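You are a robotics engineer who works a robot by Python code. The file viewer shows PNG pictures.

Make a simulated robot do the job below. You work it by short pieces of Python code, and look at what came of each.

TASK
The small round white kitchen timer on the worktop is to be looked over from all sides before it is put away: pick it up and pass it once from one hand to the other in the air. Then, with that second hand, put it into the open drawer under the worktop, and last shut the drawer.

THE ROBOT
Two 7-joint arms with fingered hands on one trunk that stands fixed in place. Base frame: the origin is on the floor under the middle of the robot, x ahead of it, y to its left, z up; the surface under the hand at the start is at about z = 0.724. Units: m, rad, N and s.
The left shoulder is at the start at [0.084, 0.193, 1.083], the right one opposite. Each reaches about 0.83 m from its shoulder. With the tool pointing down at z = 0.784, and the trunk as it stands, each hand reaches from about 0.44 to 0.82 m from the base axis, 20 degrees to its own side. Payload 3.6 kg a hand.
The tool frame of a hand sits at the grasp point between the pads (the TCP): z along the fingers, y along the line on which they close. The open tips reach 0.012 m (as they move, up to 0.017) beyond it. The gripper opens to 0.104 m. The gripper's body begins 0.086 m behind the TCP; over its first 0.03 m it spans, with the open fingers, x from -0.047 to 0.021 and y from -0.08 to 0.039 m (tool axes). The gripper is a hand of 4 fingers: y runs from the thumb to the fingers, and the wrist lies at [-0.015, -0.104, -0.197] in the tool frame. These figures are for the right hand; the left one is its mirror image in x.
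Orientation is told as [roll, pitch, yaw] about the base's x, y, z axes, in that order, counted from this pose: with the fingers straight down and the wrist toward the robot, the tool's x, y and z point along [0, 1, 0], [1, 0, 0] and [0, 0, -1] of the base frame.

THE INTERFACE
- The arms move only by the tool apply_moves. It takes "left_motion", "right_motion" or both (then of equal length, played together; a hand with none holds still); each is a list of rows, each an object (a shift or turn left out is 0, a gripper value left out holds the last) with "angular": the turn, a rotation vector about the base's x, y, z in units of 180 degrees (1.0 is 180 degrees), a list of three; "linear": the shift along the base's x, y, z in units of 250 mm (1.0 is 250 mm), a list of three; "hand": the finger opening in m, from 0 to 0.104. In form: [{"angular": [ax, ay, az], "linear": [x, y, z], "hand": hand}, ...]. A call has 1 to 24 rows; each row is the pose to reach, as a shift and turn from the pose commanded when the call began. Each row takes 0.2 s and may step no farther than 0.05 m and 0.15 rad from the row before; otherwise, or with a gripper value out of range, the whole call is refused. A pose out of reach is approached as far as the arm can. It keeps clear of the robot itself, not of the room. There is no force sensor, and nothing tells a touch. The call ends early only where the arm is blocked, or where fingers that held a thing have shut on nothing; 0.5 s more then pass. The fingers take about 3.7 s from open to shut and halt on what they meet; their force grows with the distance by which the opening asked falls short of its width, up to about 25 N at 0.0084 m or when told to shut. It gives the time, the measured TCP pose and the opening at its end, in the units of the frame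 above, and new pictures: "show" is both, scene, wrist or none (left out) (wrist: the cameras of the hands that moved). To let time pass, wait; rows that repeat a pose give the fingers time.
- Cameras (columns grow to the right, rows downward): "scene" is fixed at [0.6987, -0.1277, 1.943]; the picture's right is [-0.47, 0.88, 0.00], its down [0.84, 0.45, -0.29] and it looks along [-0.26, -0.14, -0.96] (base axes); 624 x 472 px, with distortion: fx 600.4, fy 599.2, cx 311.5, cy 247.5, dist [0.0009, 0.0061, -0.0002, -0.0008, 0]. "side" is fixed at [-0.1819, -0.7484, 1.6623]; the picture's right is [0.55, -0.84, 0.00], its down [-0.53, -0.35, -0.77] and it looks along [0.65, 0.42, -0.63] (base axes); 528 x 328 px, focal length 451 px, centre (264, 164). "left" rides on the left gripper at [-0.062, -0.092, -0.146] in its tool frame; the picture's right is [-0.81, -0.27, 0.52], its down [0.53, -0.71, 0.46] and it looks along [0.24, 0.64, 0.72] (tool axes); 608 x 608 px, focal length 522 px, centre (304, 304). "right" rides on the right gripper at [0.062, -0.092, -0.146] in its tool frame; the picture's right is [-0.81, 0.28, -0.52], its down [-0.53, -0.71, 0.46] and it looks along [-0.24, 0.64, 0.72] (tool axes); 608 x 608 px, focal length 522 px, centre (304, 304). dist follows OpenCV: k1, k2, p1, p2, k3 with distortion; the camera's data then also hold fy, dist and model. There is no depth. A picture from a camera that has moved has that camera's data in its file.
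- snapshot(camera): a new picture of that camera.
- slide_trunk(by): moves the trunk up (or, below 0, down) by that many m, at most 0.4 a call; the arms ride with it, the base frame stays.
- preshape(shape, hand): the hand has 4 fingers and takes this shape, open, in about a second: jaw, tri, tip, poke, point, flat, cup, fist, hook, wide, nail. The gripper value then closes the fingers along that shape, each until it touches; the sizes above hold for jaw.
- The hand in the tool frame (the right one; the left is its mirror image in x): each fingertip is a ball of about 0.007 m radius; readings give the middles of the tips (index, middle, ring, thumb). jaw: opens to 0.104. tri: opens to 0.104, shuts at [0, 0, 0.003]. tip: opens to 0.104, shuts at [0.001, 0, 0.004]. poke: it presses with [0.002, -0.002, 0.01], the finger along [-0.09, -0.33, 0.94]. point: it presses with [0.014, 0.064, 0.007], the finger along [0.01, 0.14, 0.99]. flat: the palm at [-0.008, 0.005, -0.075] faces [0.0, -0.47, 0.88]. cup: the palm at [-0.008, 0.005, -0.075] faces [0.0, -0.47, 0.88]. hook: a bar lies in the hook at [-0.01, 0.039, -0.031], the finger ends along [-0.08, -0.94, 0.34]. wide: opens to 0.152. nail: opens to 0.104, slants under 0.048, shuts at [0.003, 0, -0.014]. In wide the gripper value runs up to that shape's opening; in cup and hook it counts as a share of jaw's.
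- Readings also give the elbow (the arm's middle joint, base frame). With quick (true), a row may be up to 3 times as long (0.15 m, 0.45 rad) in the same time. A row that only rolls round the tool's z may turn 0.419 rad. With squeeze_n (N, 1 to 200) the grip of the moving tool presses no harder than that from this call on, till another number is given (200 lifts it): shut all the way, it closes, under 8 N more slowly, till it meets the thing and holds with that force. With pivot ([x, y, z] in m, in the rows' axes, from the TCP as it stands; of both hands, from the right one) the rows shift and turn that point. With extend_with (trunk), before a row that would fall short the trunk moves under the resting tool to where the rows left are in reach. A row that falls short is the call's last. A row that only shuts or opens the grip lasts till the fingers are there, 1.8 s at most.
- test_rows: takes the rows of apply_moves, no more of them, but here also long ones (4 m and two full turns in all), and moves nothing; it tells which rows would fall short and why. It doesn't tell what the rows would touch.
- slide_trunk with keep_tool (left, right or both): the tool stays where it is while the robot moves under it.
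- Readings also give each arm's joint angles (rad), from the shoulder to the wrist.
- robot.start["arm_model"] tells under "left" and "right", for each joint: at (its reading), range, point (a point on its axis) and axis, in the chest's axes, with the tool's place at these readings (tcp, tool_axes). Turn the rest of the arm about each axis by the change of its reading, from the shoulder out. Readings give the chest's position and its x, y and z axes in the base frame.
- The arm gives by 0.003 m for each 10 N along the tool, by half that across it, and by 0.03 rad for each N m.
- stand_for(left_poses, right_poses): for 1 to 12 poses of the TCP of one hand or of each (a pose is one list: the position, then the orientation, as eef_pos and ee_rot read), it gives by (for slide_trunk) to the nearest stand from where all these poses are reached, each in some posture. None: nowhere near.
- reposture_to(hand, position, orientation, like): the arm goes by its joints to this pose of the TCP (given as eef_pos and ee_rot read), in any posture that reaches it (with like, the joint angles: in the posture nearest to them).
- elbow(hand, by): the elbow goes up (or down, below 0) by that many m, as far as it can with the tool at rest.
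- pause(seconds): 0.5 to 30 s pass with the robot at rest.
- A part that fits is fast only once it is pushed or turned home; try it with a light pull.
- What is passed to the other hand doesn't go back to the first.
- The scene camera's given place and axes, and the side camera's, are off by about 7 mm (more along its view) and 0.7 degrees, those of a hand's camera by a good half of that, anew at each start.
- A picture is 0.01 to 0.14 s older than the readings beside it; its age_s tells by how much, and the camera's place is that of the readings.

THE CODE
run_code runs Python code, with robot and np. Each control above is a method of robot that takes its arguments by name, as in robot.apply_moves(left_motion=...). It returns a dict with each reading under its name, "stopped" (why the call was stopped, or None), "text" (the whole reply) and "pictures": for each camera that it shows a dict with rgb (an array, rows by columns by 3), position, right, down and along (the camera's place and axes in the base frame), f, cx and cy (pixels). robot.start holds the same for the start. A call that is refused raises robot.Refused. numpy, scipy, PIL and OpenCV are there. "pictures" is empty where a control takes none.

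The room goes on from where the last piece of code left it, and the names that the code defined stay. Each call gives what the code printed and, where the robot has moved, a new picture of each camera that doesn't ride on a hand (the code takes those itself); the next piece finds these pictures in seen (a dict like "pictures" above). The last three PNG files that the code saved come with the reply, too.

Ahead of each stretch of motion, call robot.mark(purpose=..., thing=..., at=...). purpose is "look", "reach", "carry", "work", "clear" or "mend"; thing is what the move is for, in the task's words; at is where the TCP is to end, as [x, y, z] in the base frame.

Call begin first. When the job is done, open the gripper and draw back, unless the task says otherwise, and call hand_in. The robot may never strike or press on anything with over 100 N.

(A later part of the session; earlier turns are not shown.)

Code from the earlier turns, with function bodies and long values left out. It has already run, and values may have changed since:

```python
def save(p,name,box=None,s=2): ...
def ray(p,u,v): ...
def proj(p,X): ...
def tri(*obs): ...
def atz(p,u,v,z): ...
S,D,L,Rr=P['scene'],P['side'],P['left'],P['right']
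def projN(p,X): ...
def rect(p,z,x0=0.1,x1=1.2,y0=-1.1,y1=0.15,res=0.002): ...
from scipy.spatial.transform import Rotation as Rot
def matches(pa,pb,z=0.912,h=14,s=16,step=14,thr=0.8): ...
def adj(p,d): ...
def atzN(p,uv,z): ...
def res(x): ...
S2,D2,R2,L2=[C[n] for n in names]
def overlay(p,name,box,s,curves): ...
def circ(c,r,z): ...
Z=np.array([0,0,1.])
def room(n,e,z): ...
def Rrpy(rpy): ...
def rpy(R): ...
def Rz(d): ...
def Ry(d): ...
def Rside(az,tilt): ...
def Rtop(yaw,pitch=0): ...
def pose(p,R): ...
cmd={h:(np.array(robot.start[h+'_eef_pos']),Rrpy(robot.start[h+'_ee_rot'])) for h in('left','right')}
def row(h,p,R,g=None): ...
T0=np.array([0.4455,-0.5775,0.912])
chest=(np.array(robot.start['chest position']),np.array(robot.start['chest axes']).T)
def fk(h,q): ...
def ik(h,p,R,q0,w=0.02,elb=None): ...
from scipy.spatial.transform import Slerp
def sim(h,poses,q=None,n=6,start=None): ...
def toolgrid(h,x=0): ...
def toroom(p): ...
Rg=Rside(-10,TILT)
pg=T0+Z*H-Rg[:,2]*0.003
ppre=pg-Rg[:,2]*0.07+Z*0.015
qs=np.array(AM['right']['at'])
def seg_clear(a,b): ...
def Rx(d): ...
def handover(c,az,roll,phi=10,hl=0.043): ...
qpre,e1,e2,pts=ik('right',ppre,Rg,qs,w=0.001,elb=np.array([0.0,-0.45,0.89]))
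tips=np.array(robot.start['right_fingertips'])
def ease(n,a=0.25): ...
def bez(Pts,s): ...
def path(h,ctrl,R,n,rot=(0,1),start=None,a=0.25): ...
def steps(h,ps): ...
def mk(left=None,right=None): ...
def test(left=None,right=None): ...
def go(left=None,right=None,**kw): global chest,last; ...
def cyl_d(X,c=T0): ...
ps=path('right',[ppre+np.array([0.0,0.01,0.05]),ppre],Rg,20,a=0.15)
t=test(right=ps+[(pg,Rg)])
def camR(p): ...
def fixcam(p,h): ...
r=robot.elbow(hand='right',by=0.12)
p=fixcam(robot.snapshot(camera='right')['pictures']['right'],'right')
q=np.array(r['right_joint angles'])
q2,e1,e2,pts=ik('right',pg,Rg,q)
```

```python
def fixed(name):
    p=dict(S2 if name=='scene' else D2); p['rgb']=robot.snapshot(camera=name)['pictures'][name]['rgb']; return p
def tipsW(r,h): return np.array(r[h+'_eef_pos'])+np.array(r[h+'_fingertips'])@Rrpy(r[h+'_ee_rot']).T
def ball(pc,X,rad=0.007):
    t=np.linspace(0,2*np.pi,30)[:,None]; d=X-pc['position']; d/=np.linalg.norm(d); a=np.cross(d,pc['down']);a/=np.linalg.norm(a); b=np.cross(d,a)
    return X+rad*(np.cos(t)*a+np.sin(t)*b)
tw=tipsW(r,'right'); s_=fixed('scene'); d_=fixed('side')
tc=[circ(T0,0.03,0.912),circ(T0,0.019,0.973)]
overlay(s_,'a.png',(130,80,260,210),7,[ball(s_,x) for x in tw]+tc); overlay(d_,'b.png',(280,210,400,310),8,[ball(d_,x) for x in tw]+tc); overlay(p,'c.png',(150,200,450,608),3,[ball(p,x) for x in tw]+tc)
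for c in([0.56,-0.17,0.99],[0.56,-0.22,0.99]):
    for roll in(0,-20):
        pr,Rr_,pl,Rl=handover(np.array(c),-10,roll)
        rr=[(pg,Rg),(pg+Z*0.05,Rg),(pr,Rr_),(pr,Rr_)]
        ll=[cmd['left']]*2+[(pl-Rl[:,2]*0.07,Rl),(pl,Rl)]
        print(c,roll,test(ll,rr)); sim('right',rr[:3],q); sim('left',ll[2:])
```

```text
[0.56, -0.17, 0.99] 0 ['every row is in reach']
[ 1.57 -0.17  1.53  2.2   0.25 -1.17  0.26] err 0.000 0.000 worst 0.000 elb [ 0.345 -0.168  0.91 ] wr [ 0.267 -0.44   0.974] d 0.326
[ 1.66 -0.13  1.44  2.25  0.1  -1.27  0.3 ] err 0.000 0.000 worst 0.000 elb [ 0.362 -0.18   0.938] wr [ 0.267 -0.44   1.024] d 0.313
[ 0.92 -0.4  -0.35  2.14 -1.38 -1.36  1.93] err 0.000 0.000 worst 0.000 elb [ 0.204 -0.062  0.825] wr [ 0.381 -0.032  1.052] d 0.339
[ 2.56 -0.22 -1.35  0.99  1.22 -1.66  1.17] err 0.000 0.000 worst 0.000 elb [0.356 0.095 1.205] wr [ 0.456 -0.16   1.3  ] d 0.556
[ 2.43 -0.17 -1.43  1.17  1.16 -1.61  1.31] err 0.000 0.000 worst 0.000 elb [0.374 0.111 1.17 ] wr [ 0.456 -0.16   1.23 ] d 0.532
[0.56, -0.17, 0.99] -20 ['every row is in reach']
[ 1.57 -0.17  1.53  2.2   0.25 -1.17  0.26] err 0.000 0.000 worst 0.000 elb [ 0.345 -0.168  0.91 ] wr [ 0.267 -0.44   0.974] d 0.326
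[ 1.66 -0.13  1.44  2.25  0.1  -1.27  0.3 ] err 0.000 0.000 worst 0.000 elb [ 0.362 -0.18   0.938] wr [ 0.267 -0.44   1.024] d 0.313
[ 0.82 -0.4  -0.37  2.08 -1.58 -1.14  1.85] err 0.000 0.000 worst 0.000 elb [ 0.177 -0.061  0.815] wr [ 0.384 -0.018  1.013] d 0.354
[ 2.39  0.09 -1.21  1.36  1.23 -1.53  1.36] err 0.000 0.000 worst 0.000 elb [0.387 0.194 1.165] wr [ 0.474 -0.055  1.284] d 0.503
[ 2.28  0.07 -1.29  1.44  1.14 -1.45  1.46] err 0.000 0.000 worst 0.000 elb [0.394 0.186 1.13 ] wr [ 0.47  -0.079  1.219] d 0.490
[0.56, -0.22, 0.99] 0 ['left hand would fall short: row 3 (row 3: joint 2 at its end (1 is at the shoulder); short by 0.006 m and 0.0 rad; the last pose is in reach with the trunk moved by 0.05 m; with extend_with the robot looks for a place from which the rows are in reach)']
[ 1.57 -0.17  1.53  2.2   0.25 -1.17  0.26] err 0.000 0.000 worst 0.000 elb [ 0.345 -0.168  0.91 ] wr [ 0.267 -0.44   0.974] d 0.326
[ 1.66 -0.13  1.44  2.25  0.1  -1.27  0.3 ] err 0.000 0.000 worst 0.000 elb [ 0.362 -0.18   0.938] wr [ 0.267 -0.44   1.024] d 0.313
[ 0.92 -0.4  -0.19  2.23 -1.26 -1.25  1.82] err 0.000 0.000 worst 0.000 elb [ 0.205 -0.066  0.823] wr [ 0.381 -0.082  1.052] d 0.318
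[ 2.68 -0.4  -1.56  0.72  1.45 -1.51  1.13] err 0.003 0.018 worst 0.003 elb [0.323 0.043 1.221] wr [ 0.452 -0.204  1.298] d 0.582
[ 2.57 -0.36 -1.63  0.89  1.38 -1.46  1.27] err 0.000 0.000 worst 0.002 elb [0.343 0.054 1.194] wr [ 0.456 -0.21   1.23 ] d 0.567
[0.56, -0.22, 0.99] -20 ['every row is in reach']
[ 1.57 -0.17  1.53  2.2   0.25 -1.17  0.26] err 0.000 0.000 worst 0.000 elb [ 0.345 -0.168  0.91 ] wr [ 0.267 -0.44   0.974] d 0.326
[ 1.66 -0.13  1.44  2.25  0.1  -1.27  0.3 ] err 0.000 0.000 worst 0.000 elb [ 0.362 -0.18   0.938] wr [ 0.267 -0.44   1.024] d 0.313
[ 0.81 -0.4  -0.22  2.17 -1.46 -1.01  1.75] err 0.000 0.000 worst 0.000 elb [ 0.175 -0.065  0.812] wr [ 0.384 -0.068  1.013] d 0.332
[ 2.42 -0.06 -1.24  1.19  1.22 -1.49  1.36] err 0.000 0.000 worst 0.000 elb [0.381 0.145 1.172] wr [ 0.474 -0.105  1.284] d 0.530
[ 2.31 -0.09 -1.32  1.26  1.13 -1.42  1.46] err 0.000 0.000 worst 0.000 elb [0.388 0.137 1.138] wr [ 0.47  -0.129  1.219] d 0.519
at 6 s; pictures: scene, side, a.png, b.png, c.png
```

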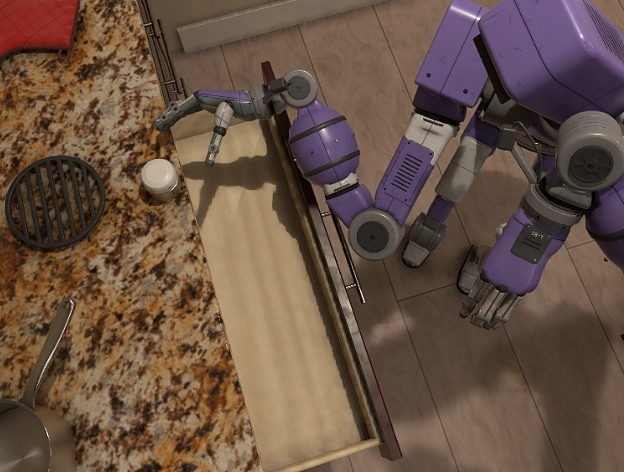

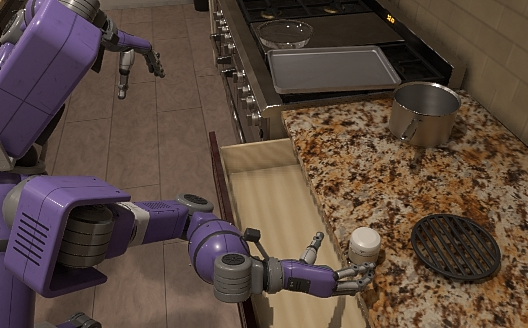

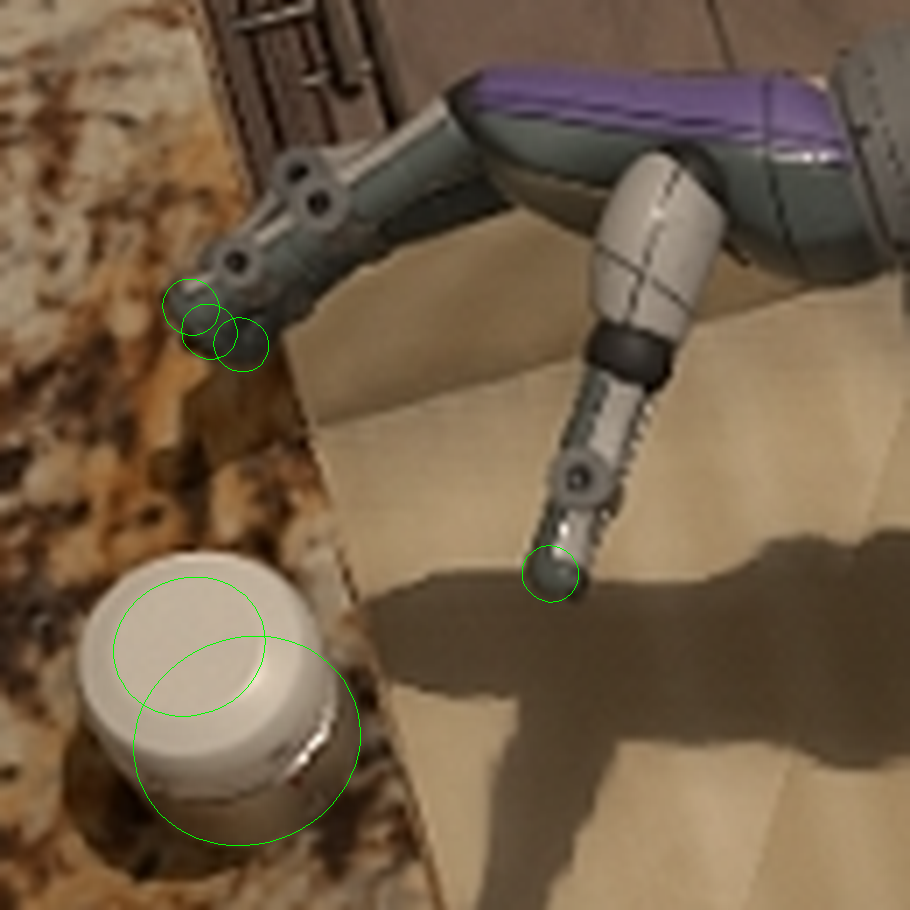

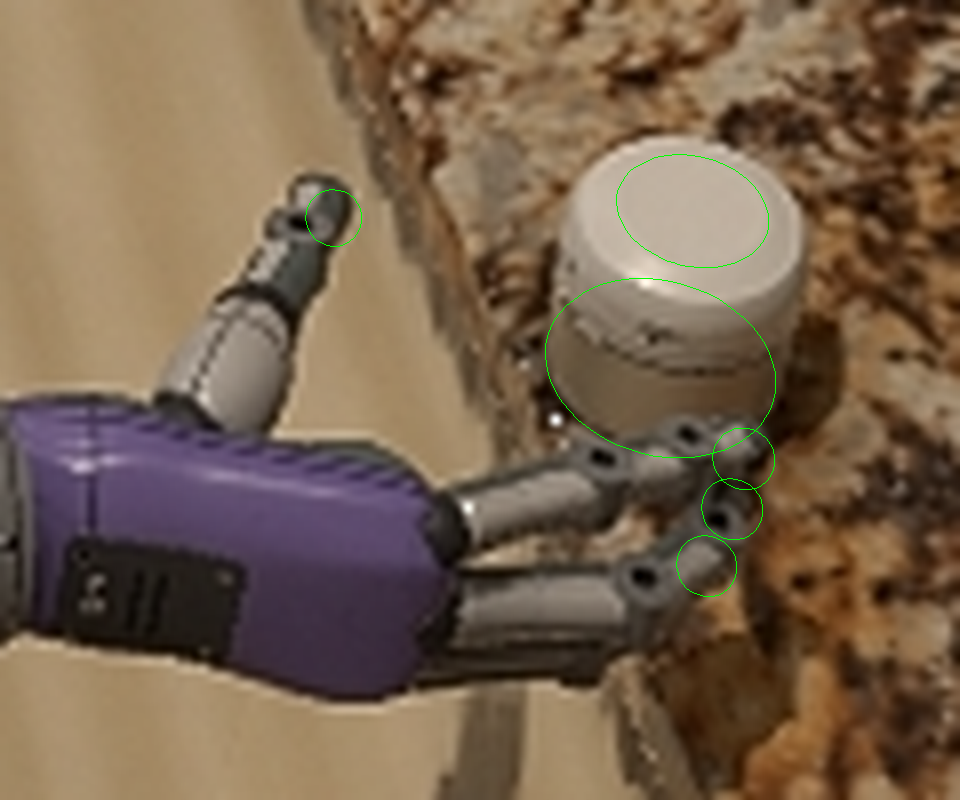

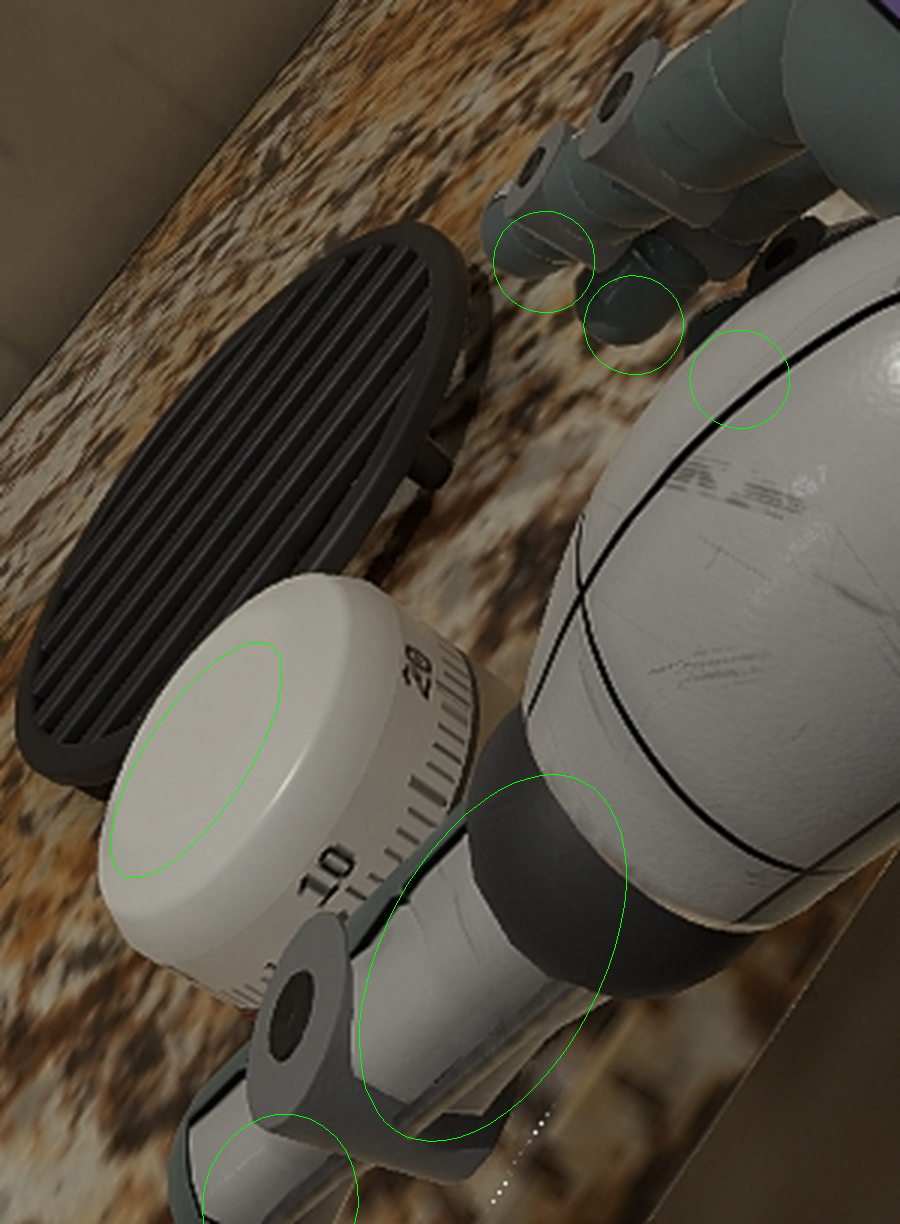

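```python
H=0.041; pg=T0+Z*H-Rg[:,2]*0.0025+np.array([-0.0005,-0.0015,0.0005])
ps=path('right',[pg-np.array([Rg[0,2],Rg[1,2],0])*0.03+Z*0.004,pg],Rg,7,a=0.35)
ps=[(p,R,0.104-0.02*(i+1)/7) for i,(p,R) in enumerate(ps)]
robot.mark(purpose='reach',thing='kitchen timer',at=[float(a) for a in pg])
r=go(right=ps+[(pg,Rg,0.0),(pg,Rg,0.0)],squeeze_n=12,show='wrist')
s_=fixed('scene'); d_=fixed('side')
overlay(s_,'a.png',(110,100,240,230),7,tc); overlay(d_,'b.png',(290,200,410,300),8,tc); save(r['pictures']['right'],'c.png',None,1)
```

```text
clock: 9.6
left_eef_pos: [0.4195, -0.0209, 1.164]
left_ee_rot: [-0.001, 0.001, 0.001]
left_gripper_width: 0.1035
left_shape: jaw
left_fingertips: [[-0.0066, 0.0583, 0.0035], [0.0108, 0.06, 0.004], [0.0277, 0.0603, -0.0004], [-0.0001, -0.0586, 0.0022]]
left_joint angles: [2.635, 0.278, -1.11, 1.833, 1.515, -2.011, 1.504]
left_elbow: [0.3541, 0.2564, 1.238]
right_eef_pos: [0.4443, -0.5758, 0.9561]
right_ee_rot: [1.401, 0.0, -1.744]
right_gripper_width: 0.056
right_shape: jaw
right_fingertips: [[0.006, 0.0343, 0.0036], [-0.011, 0.035, 0.0027], [-0.0278, 0.0352, -0.0001], [0.0004, -0.0363, 0.0032]]
right_joint angles: [1.511, -0.169, 1.489, 2.197, 0.248, -1.162, 0.321]
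right_elbow: [0.3358, -0.1697, 0.8967]
right joints allow a turn about the tool's z of: [4.189, -4.363]
trunk travel left (down, up): [-0.313, 0.223]
chest position: [0.0676, -0.0007, 1.0948]
chest axes: [[0.8333, 0.0, -0.5528], [0.0, 1.0, 0.0], [0.5528, 0.0, 0.8333]]
at 10 s; pictures: scene, side, a.png, b.png, c.png
```

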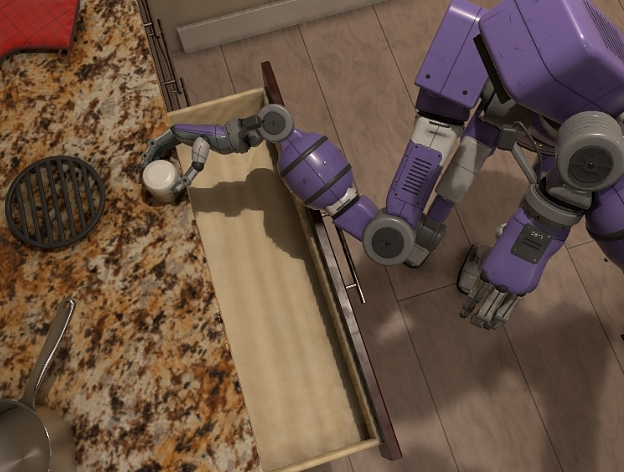

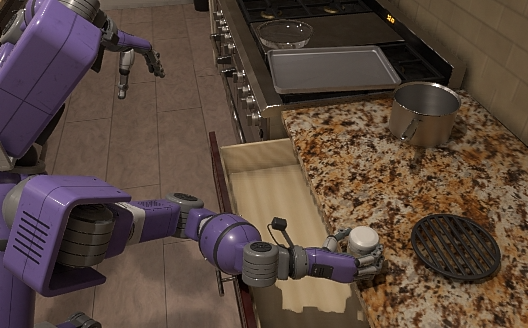

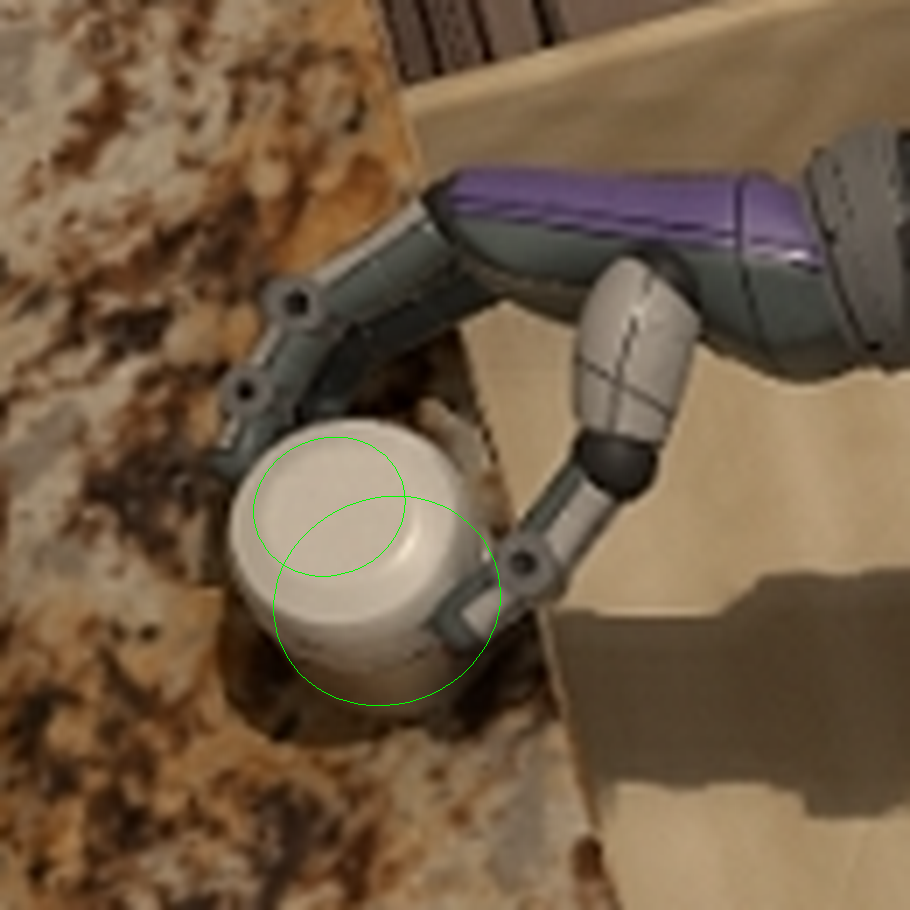

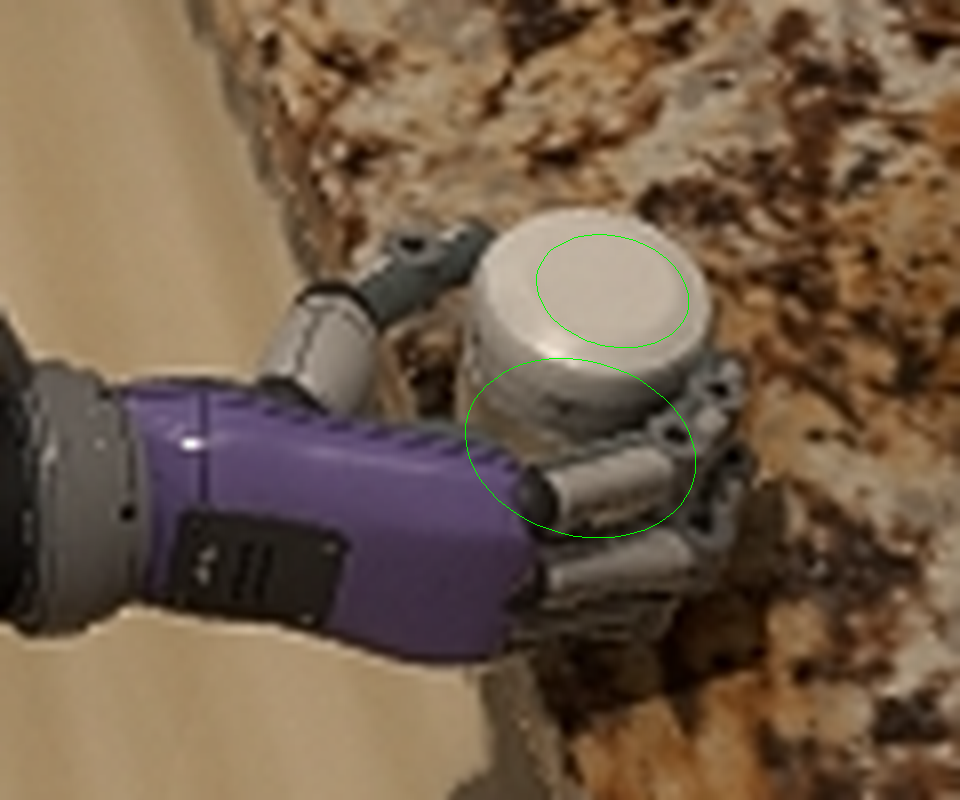

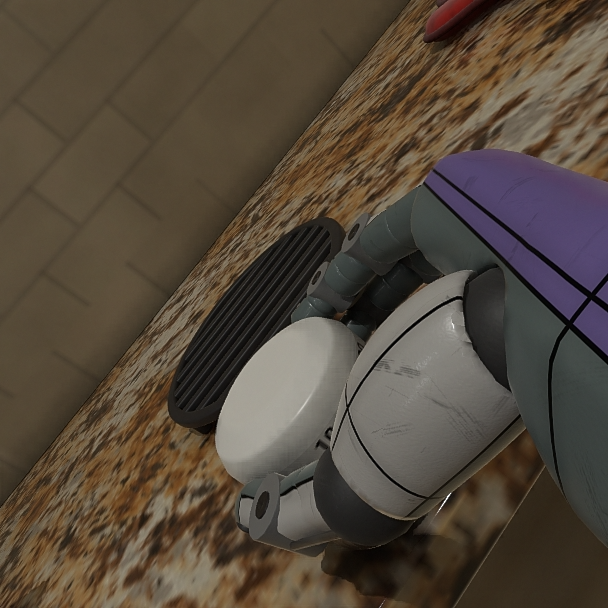

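```python
rgrasp=r; picg=r['pictures']['right']
top,_e=tri((S2,110+340/7-.5,100+511/7-.5),(D2,290+598/8-.5,200+281/8-.5)); print(top,_e)
pR=np.array(r['right_eef_pos']); RR=Rrpy(r['right_ee_rot'])
Tb=np.array([top[0],top[1],0.912]); c_in=RR.T@(Tb-pR); G_in=RR.T@Rz(-10); print(c_in,RR.T@(Tb+Z*0.044-pR))
q=np.array(r['right_joint angles'])
cH=np.array([0.57,-0.20,1.0])
pr,Rr_,pl,Rl=handover(cH,-5,-12,phi=10,hl=0.042)
N=18
rr=path('right',[pg+Z*0.13,pg+np.array([0.07,0.12,0.10]),pr],Rr_,N,rot=(0.3,1),a=0.3)
ll=path('left',[pl-Rl[:,2]*0.14,pl-Rl[:,2]*0.055],Rl,N,a=0.3)
ll=[(p_,R_,0.104-0.018*(i+1)/N) for i,(p_,R_) in enumerate(ll)]
print(steps('right',rr),steps('left',ll),test(ll+[(pl,Rl)],rr+[rr[-1]]))
qq=q
for p_,R_ in rr:
    qq,e1,e2,pts=ik('right',p_,R_,qq); print(p_.round(3),qq.round(2),toroom(pts[3]),seg_clear(pts[3],pts[5]))
```

```text
[ 0.4456 -0.5737  0.9742] [0.0003, 0.0003]
[-0.0433 -0.0023  0.0084] [ 0.0001 -0.0023  0.0009]
(np.float64(0.0342), 0.0238) (np.float64(0.0186), 0.0165) ['every row is in reach']
[ 0.443 -0.578  0.961] [ 1.52 -0.16  1.48  2.2   0.23 -1.17  0.32] [0.3603 0.1167 0.9   ] 0.078
[ 0.443 -0.578  0.973] [ 1.54 -0.15  1.46  2.22  0.19 -1.2   0.34] [0.3653 0.1186 0.9067] 0.085
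[ 0.445 -0.574  0.992] [ 1.58 -0.15  1.42  2.24  0.13 -1.23  0.35] [0.3708 0.1231 0.9174] 0.095
[ 0.451 -0.564  1.015] [ 1.63 -0.17  1.37  2.28  0.05 -1.25  0.37] [0.3718 0.1334 0.9318] 0.108
[ 0.461 -0.541  1.035] [ 1.68 -0.24  1.31  2.32 -0.05 -1.24  0.39] [0.3602 0.1524 0.9471] 0.128
[ 0.474 -0.512  1.046] [ 1.7  -0.35  1.26  2.37 -0.13 -1.19  0.4 ] [0.335  0.1746 0.9586] 0.15
[ 0.486 -0.481  1.051] [ 1.55 -0.4   1.07  2.4  -0.21 -1.14  0.57] [0.3046 0.1703 0.9248] 0.15
[ 0.498 -0.449  1.053] [ 1.35 -0.4   0.84  2.43 -0.32 -1.12  0.8 ] [0.2789 0.1496 0.8838] 0.148
[ 0.509 -0.416  1.053] [ 1.21 -0.4   0.65  2.44 -0.44 -1.09  0.97] [0.2568 0.1328 0.859 ] 0.153
[ 0.519 -0.384  1.052] [ 1.11 -0.4   0.48  2.44 -0.57 -1.07  1.11] [0.2376 0.1191 0.8429] 0.16
[ 0.529 -0.351  1.05 ] [ 1.03 -0.4   0.33  2.43 -0.7  -1.05  1.24] [0.2214 0.1083 0.8323] 0.169
[ 0.538 -0.318  1.048] [ 0.96 -0.4   0.19  2.4  -0.84 -1.04  1.35] [0.208  0.1    0.8254] 0.178
[ 0.547 -0.285  1.046] [ 0.92 -0.4   0.06  2.36 -0.97 -1.04  1.46] [0.1973 0.0942 0.8213] 0.187
[ 0.554 -0.254  1.044] [ 0.89 -0.4  -0.05  2.32 -1.09 -1.05  1.55] [0.1898 0.0907 0.8191] 0.196
[ 0.56  -0.229  1.043] [ 0.88 -0.4  -0.13  2.27 -1.18 -1.07  1.62] [0.1855 0.0894 0.8184] 0.204
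[ 0.564 -0.21   1.042] [ 0.87 -0.4  -0.18  2.24 -1.24 -1.08  1.67] [0.1832 0.0892 0.8184] 0.21
[ 0.566 -0.198  1.041] [ 0.87 -0.4  -0.22  2.21 -1.27 -1.09  1.7 ] [0.1821 0.0894 0.8186] 0.214
[ 0.568 -0.191  1.041] [ 0.87 -0.4  -0.24  2.2  -1.29 -1.1   1.71] [0.1817 0.0897 0.8188] 0.216
at 10 s; pictures: scene, side
```

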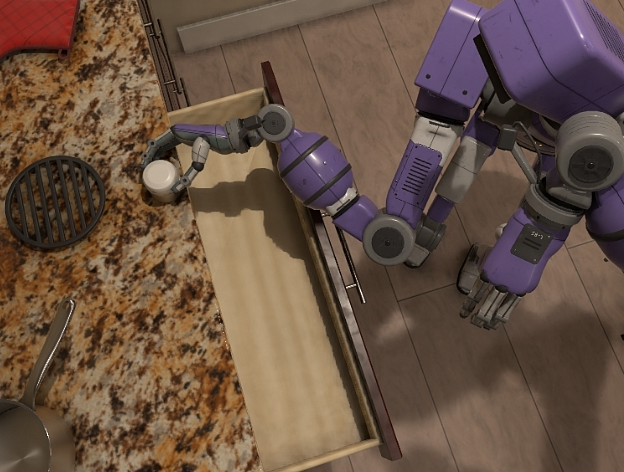

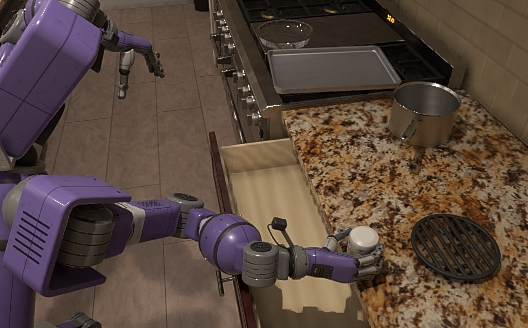

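```python
def spheres(h,p,R,w):
    m=1 if h=='right' else -1; y=w/2+0.007; out=[]
    def cap(a,b,ra,rb,n=5):
        for s in np.linspace(0,1,n): out.append(list(np.array(a)*(1-s)+np.array(b)*s)+[ra*(1-s)+rb*s])
    mc=[0.003,-0.042-0.1*(y-0.036),-0.05]
    cap([0.006,-0.018,-0.088],mc,0.016,0.012); cap(mc,[0,-y-0.005,-0.018],0.01,0.0105); cap([0,-y-0.005,-0.018],[0,-y,0.003],0.0105,0.0075)
    for x0,x1 in((0.012,0.006),(-0.012,-0.011),(-0.035,-0.028)):
        pip=[(x0+x1)/2,0.052+0.5*(y-0.036),-0.03]
        cap([x0,0.038,-0.068],pip,0.01,0.009); cap(pip,[x1,y+0.008,-0.01],0.009,0.008); cap([x1,y+0.008,-0.01],[x1,y,0.003],0.008,0.007)
        cap([x0,0.03,-0.072],[x0*0.7-0.004,-0.04,-0.115],0.013,0.016,8)
    cap([-0.015,-0.058,-0.135],[-0.015,-0.104,-0.197],0.036,0.05); out.append([0.066,-0.1,-0.155,0.025])
    o=np.array(out); o[:,0]*=m
    return p+o[:,:3]@R.T,o[:,3]
def hh(l,r_,wl,wr):
    A,ra=spheres('left',l[0],l[1],wl); B,rb=spheres('right',r_[0],r_[1],wr)
    return round(float((np.linalg.norm(A[:,None]-B[None],axis=2)-ra[:,None]-rb[None]).min()),4)
cl=[hh(a,b,a[2],0.056) for a,b in zip(ll,rr)]; print(cl)
for phi in(-10,0,5,10,20):
    a=handover(cH,-5,-12,phi=phi,hl=0.042); print(phi,hh(a[2:],a[:2],0.08,0.056),hh(a[2:],a[:2],0.05,0.056))
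if min(cl)>0.015:
    robot.mark(purpose='carry',thing='kitchen timer',at=[float(a) for a in pr])
    r=go(ll,rr,show='wrist')
    save(r['pictures']['right'],'a.png',None,1); save(r['pictures']['left'],'b.png',None,1)
```

```text
[0.4035, 0.3924, 0.3744, 0.3473, 0.3101, 0.2709, 0.2353, 0.2035, 0.161, 0.1208, 0.0856, 0.0609, 0.054, 0.0622, 0.0442, 0.0364, 0.0253, 0.0196]
-10 0.0071 0.0185
0 0.0067 0.0181
5 0.0053 0.0169
10 0.0039 0.0139
20 0.002 0.0079
clock: 13.7
left_eef_pos: [0.5719, -0.185, 1.0961]
left_ee_rot: [-0.203, 0.032, 0.083]
left_gripper_width: 0.0839
left_shape: jaw
left_fingertips: [[-0.0058, 0.0499, 0.0034], [0.0107, 0.0514, 0.0036], [0.0266, 0.051, 0.0002], [-0.0003, -0.0515, 0.0034]]
left_joint angles: [2.583, -0.148, -1.463, 1.051, 1.368, -1.482, 1.375]
left_elbow: [0.3585, 0.1207, 1.2106]
right_eef_pos: [0.5687, -0.191, 1.0405]
right_ee_rot: [1.4, -0.208, -1.656]
right_gripper_width: 0.0555
right_shape: jaw
right_fingertips: [[0.0041, 0.0341, 0.0041], [-0.0117, 0.035, 0.0037], [-0.0273, 0.0337, -0.0002], [0.0004, -0.0363, 0.0032]]
right_joint angles: [1.072, 0.091, -0.529, 2.196, -1.087, -1.627, 1.929]
right_elbow: [0.2552, -0.2081, 0.8183]
left joints allow a turn about the tool's z of: [1.745, -0.349]
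right joints allow a turn about the tool's z of: [1.396, -6.283]
trunk travel left (down, up): [-0.313, 0.223]
chest position: [0.0679, -0.0007, 1.0942]
chest axes: [[0.8329, 0.0, -0.5534], [0.0, 1.0, 0.0], [0.5534, 0.0, 0.8329]]
at 14 s; pictures: scene, side, a.png, b.png
```

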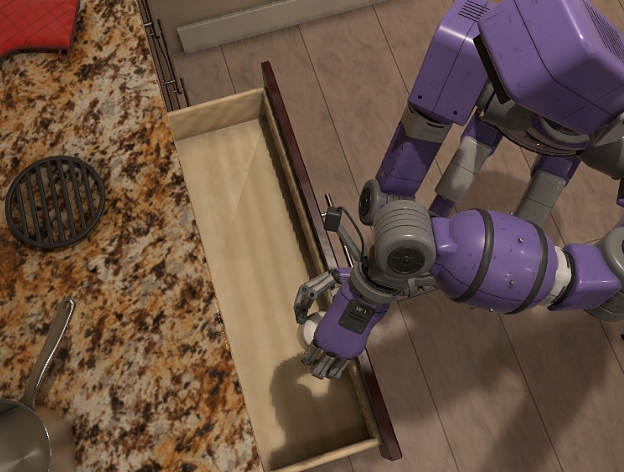

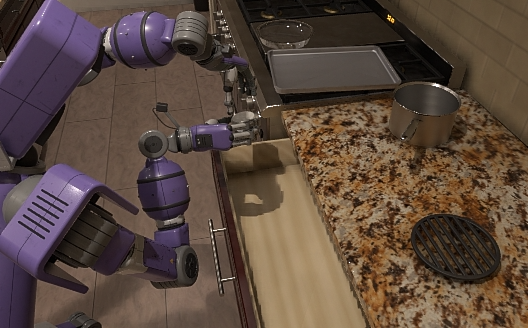

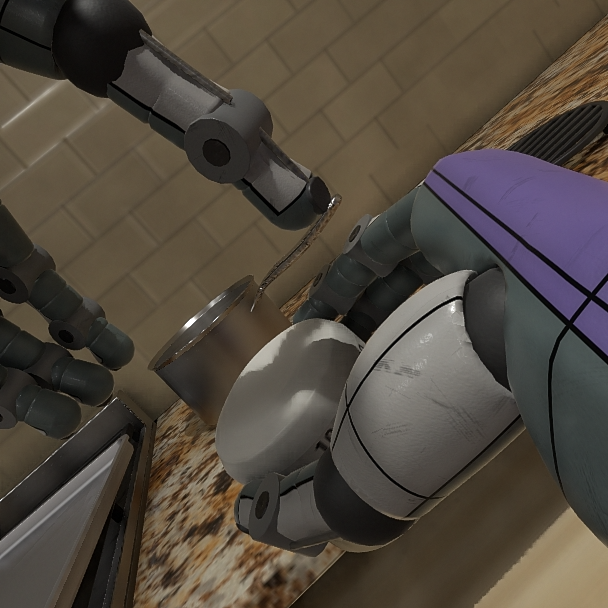

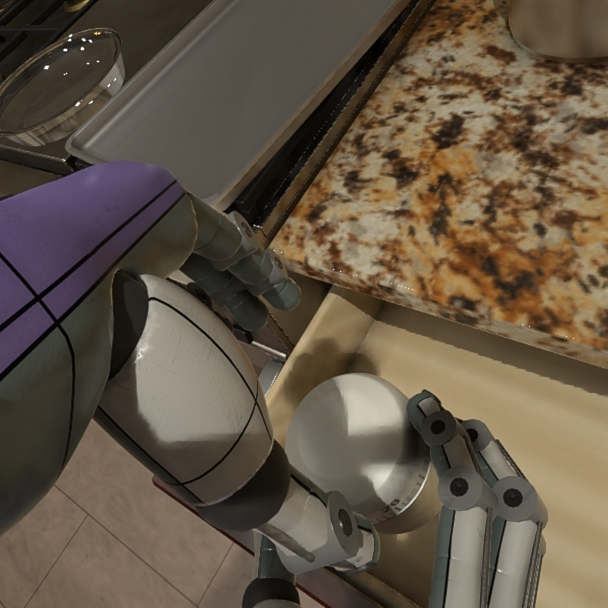

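```python
pR=np.array(r['right_eef_pos']); RR=Rrpy(r['right_ee_rot'])
cT=pR+RR@c_in; G=RR@G_in; print(cT,G)
def tcurves(cT,G): return [cT+circ([0,0],a,z)@G.T for a,z in((0.03,0),(0.03,0.033),(0.027,0.057),(0.019,0.0615))]
pl_=fixcam(r['pictures']['left'],'left'); pr_=fixcam(r['pictures']['right'],'right')
allt=np.vstack([tipsW(r,'left'),tipsW(r,'right')])
overlay(pl_,'a.png',(200,250,560,608),3,tcurves(cT,G)+[ball(pl_,x) for x in allt]); overlay(pr_,'b.png',(0,130,450,580),2,tcurves(cT,G)+[ball(pr_,x) for x in allt])
for phi in(0,5,10):
    Rl=G@Rtop(phi); pl=cT+G@(Z*0.041)-Rl[:,0]*0.005
    A,ra=spheres('left',pl,Rl,0.074); B,rb=spheres('right',pR,RR,0.056)
    d=np.linalg.norm(A[:,None]-B[None],axis=2)-ra[:,None]-rb[None]; i,j=np.unravel_index(d.argmin(),d.shape)
    print(phi,d.min().round(4),(Rl.T@(A[i]-pl)),(RR.T@(B[j]-pR)))
```

```text
[ 0.569  -0.1979  0.9969] [[ 0.9962  0.0846  0.0186]
 [-0.0866  0.9748  0.2057]
 [-0.0007 -0.2065  0.9784]]
0 0.0093 [-0.0008 -0.0475 -0.026 ] [ 0.0109  0.02   -0.0781]
5 0.008 [ 0.    -0.049 -0.018] [ 0.0109  0.02   -0.0781]
10 0.007 [-0.0007 -0.0475 -0.026 ] [ 0.012  0.03  -0.072]
at 14 s; pictures: a.png, b.png
```

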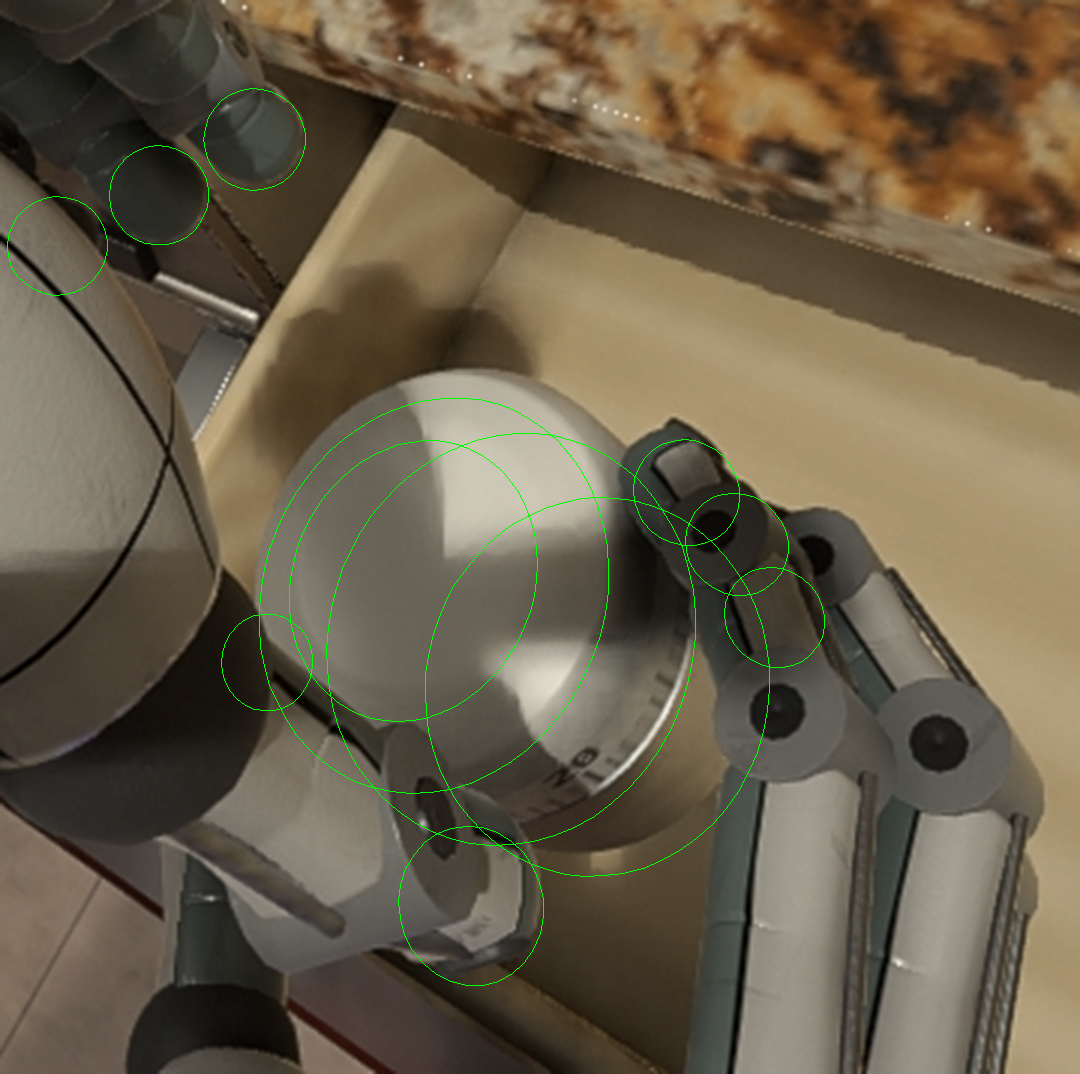

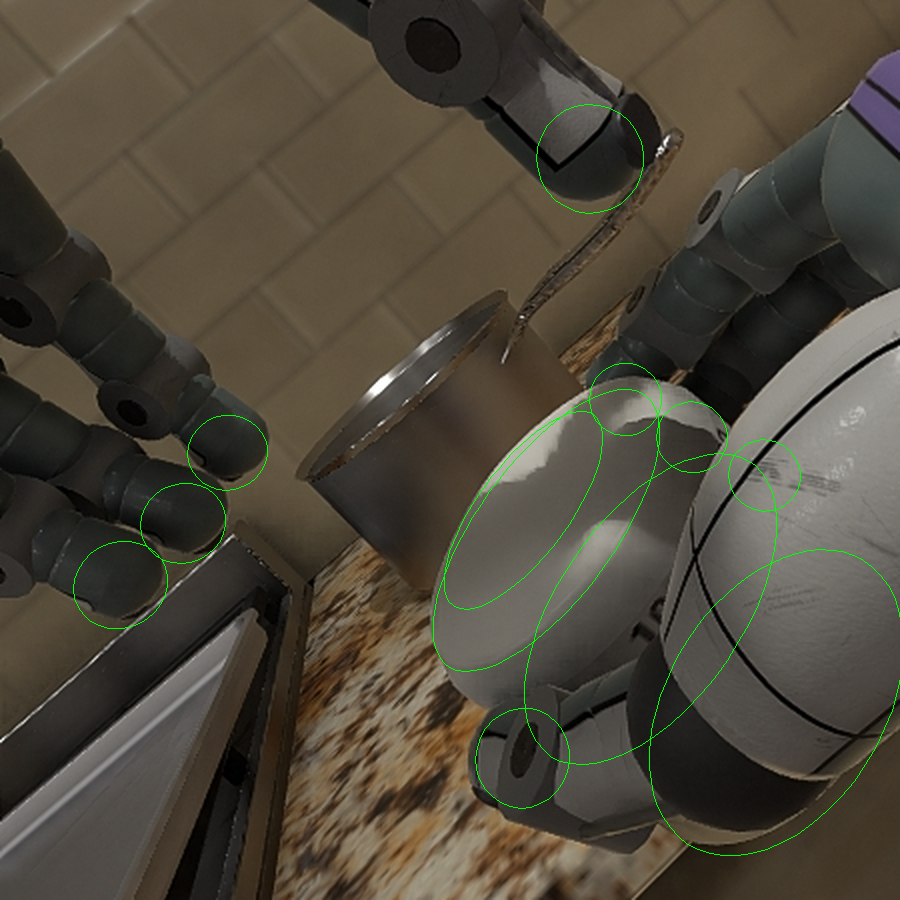

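```python
cT=cT+G[:,0]*0.002
Rl=G@Rtop(4); pl=cT+G@(Z*0.040)-Rl[:,0]*0.005
off=np.array(r['left_eef_pos'])-cmd['left'][0]; print(off)
pl=pl-0.7*off
ll=path('left',[pl-Rl[:,2]*0.045,pl],Rl,6,a=0.35)
ll=[(p_,R_,0.077) for p_,R_ in ll]
t=test(ll); print(t)
if t==['every row is in reach']:
    robot.mark(purpose='reach',thing='kitchen timer',at=[float(a) for a in pl])
    r=go(ll+[(pl,Rl,0.0),(pl,Rl,0.0)],squeeze_n=12,show='wrist')
    save(r['pictures']['left'],'b.png',None,2); save(robot.snapshot(camera='right')['pictures']['right'],'a.png',None,2); save(fixed('side'),'c.png',(190,70,290,170),8)
```

```text
[-0.0003 -0.0002  0.0002]
['every row is in reach']
clock: 16.8
left_eef_pos: [0.5728, -0.1936, 1.0382]
left_ee_rot: [-0.207, 0.017, -0.019]
left_gripper_width: 0.054
left_shape: jaw
left_fingertips: [[-0.0066, 0.0327, 0.0041], [0.011, 0.0347, 0.0044], [0.0271, 0.0291, 0.0002], [-0.0004, -0.0361, 0.0027]]
left_joint angles: [2.468, -0.103, -1.499, 1.192, 1.283, -1.379, 1.391]
left_elbow: [0.3754, 0.1336, 1.1793]
right_eef_pos: [0.5689, -0.1912, 1.0404]
right_ee_rot: [1.397, -0.207, -1.658]
right_gripper_width: 0.0553
right_shape: jaw
right_fingertips: [[0.0041, 0.0341, 0.0041], [-0.0117, 0.035, 0.0037], [-0.0273, 0.0337, -0.0002], [-0.0009, -0.0359, 0.0037]]
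right_joint angles: [1.07, 0.091, -0.527, 2.196, -1.086, -1.625, 1.929]
right_elbow: [0.2552, -0.2081, 0.8183]
left joints allow a turn about the tool's z of: [1.745, -0.524]
trunk travel left (down, up): [-0.313, 0.223]
chest position: [0.0678, -0.0007, 1.0942]
chest axes: [[0.833, 0.0, -0.5533], [0.0, 1.0, 0.0], [0.5533, 0.0, 0.833]]
at 17 s; pictures: scene, side, b.png, a.png, c.png
```

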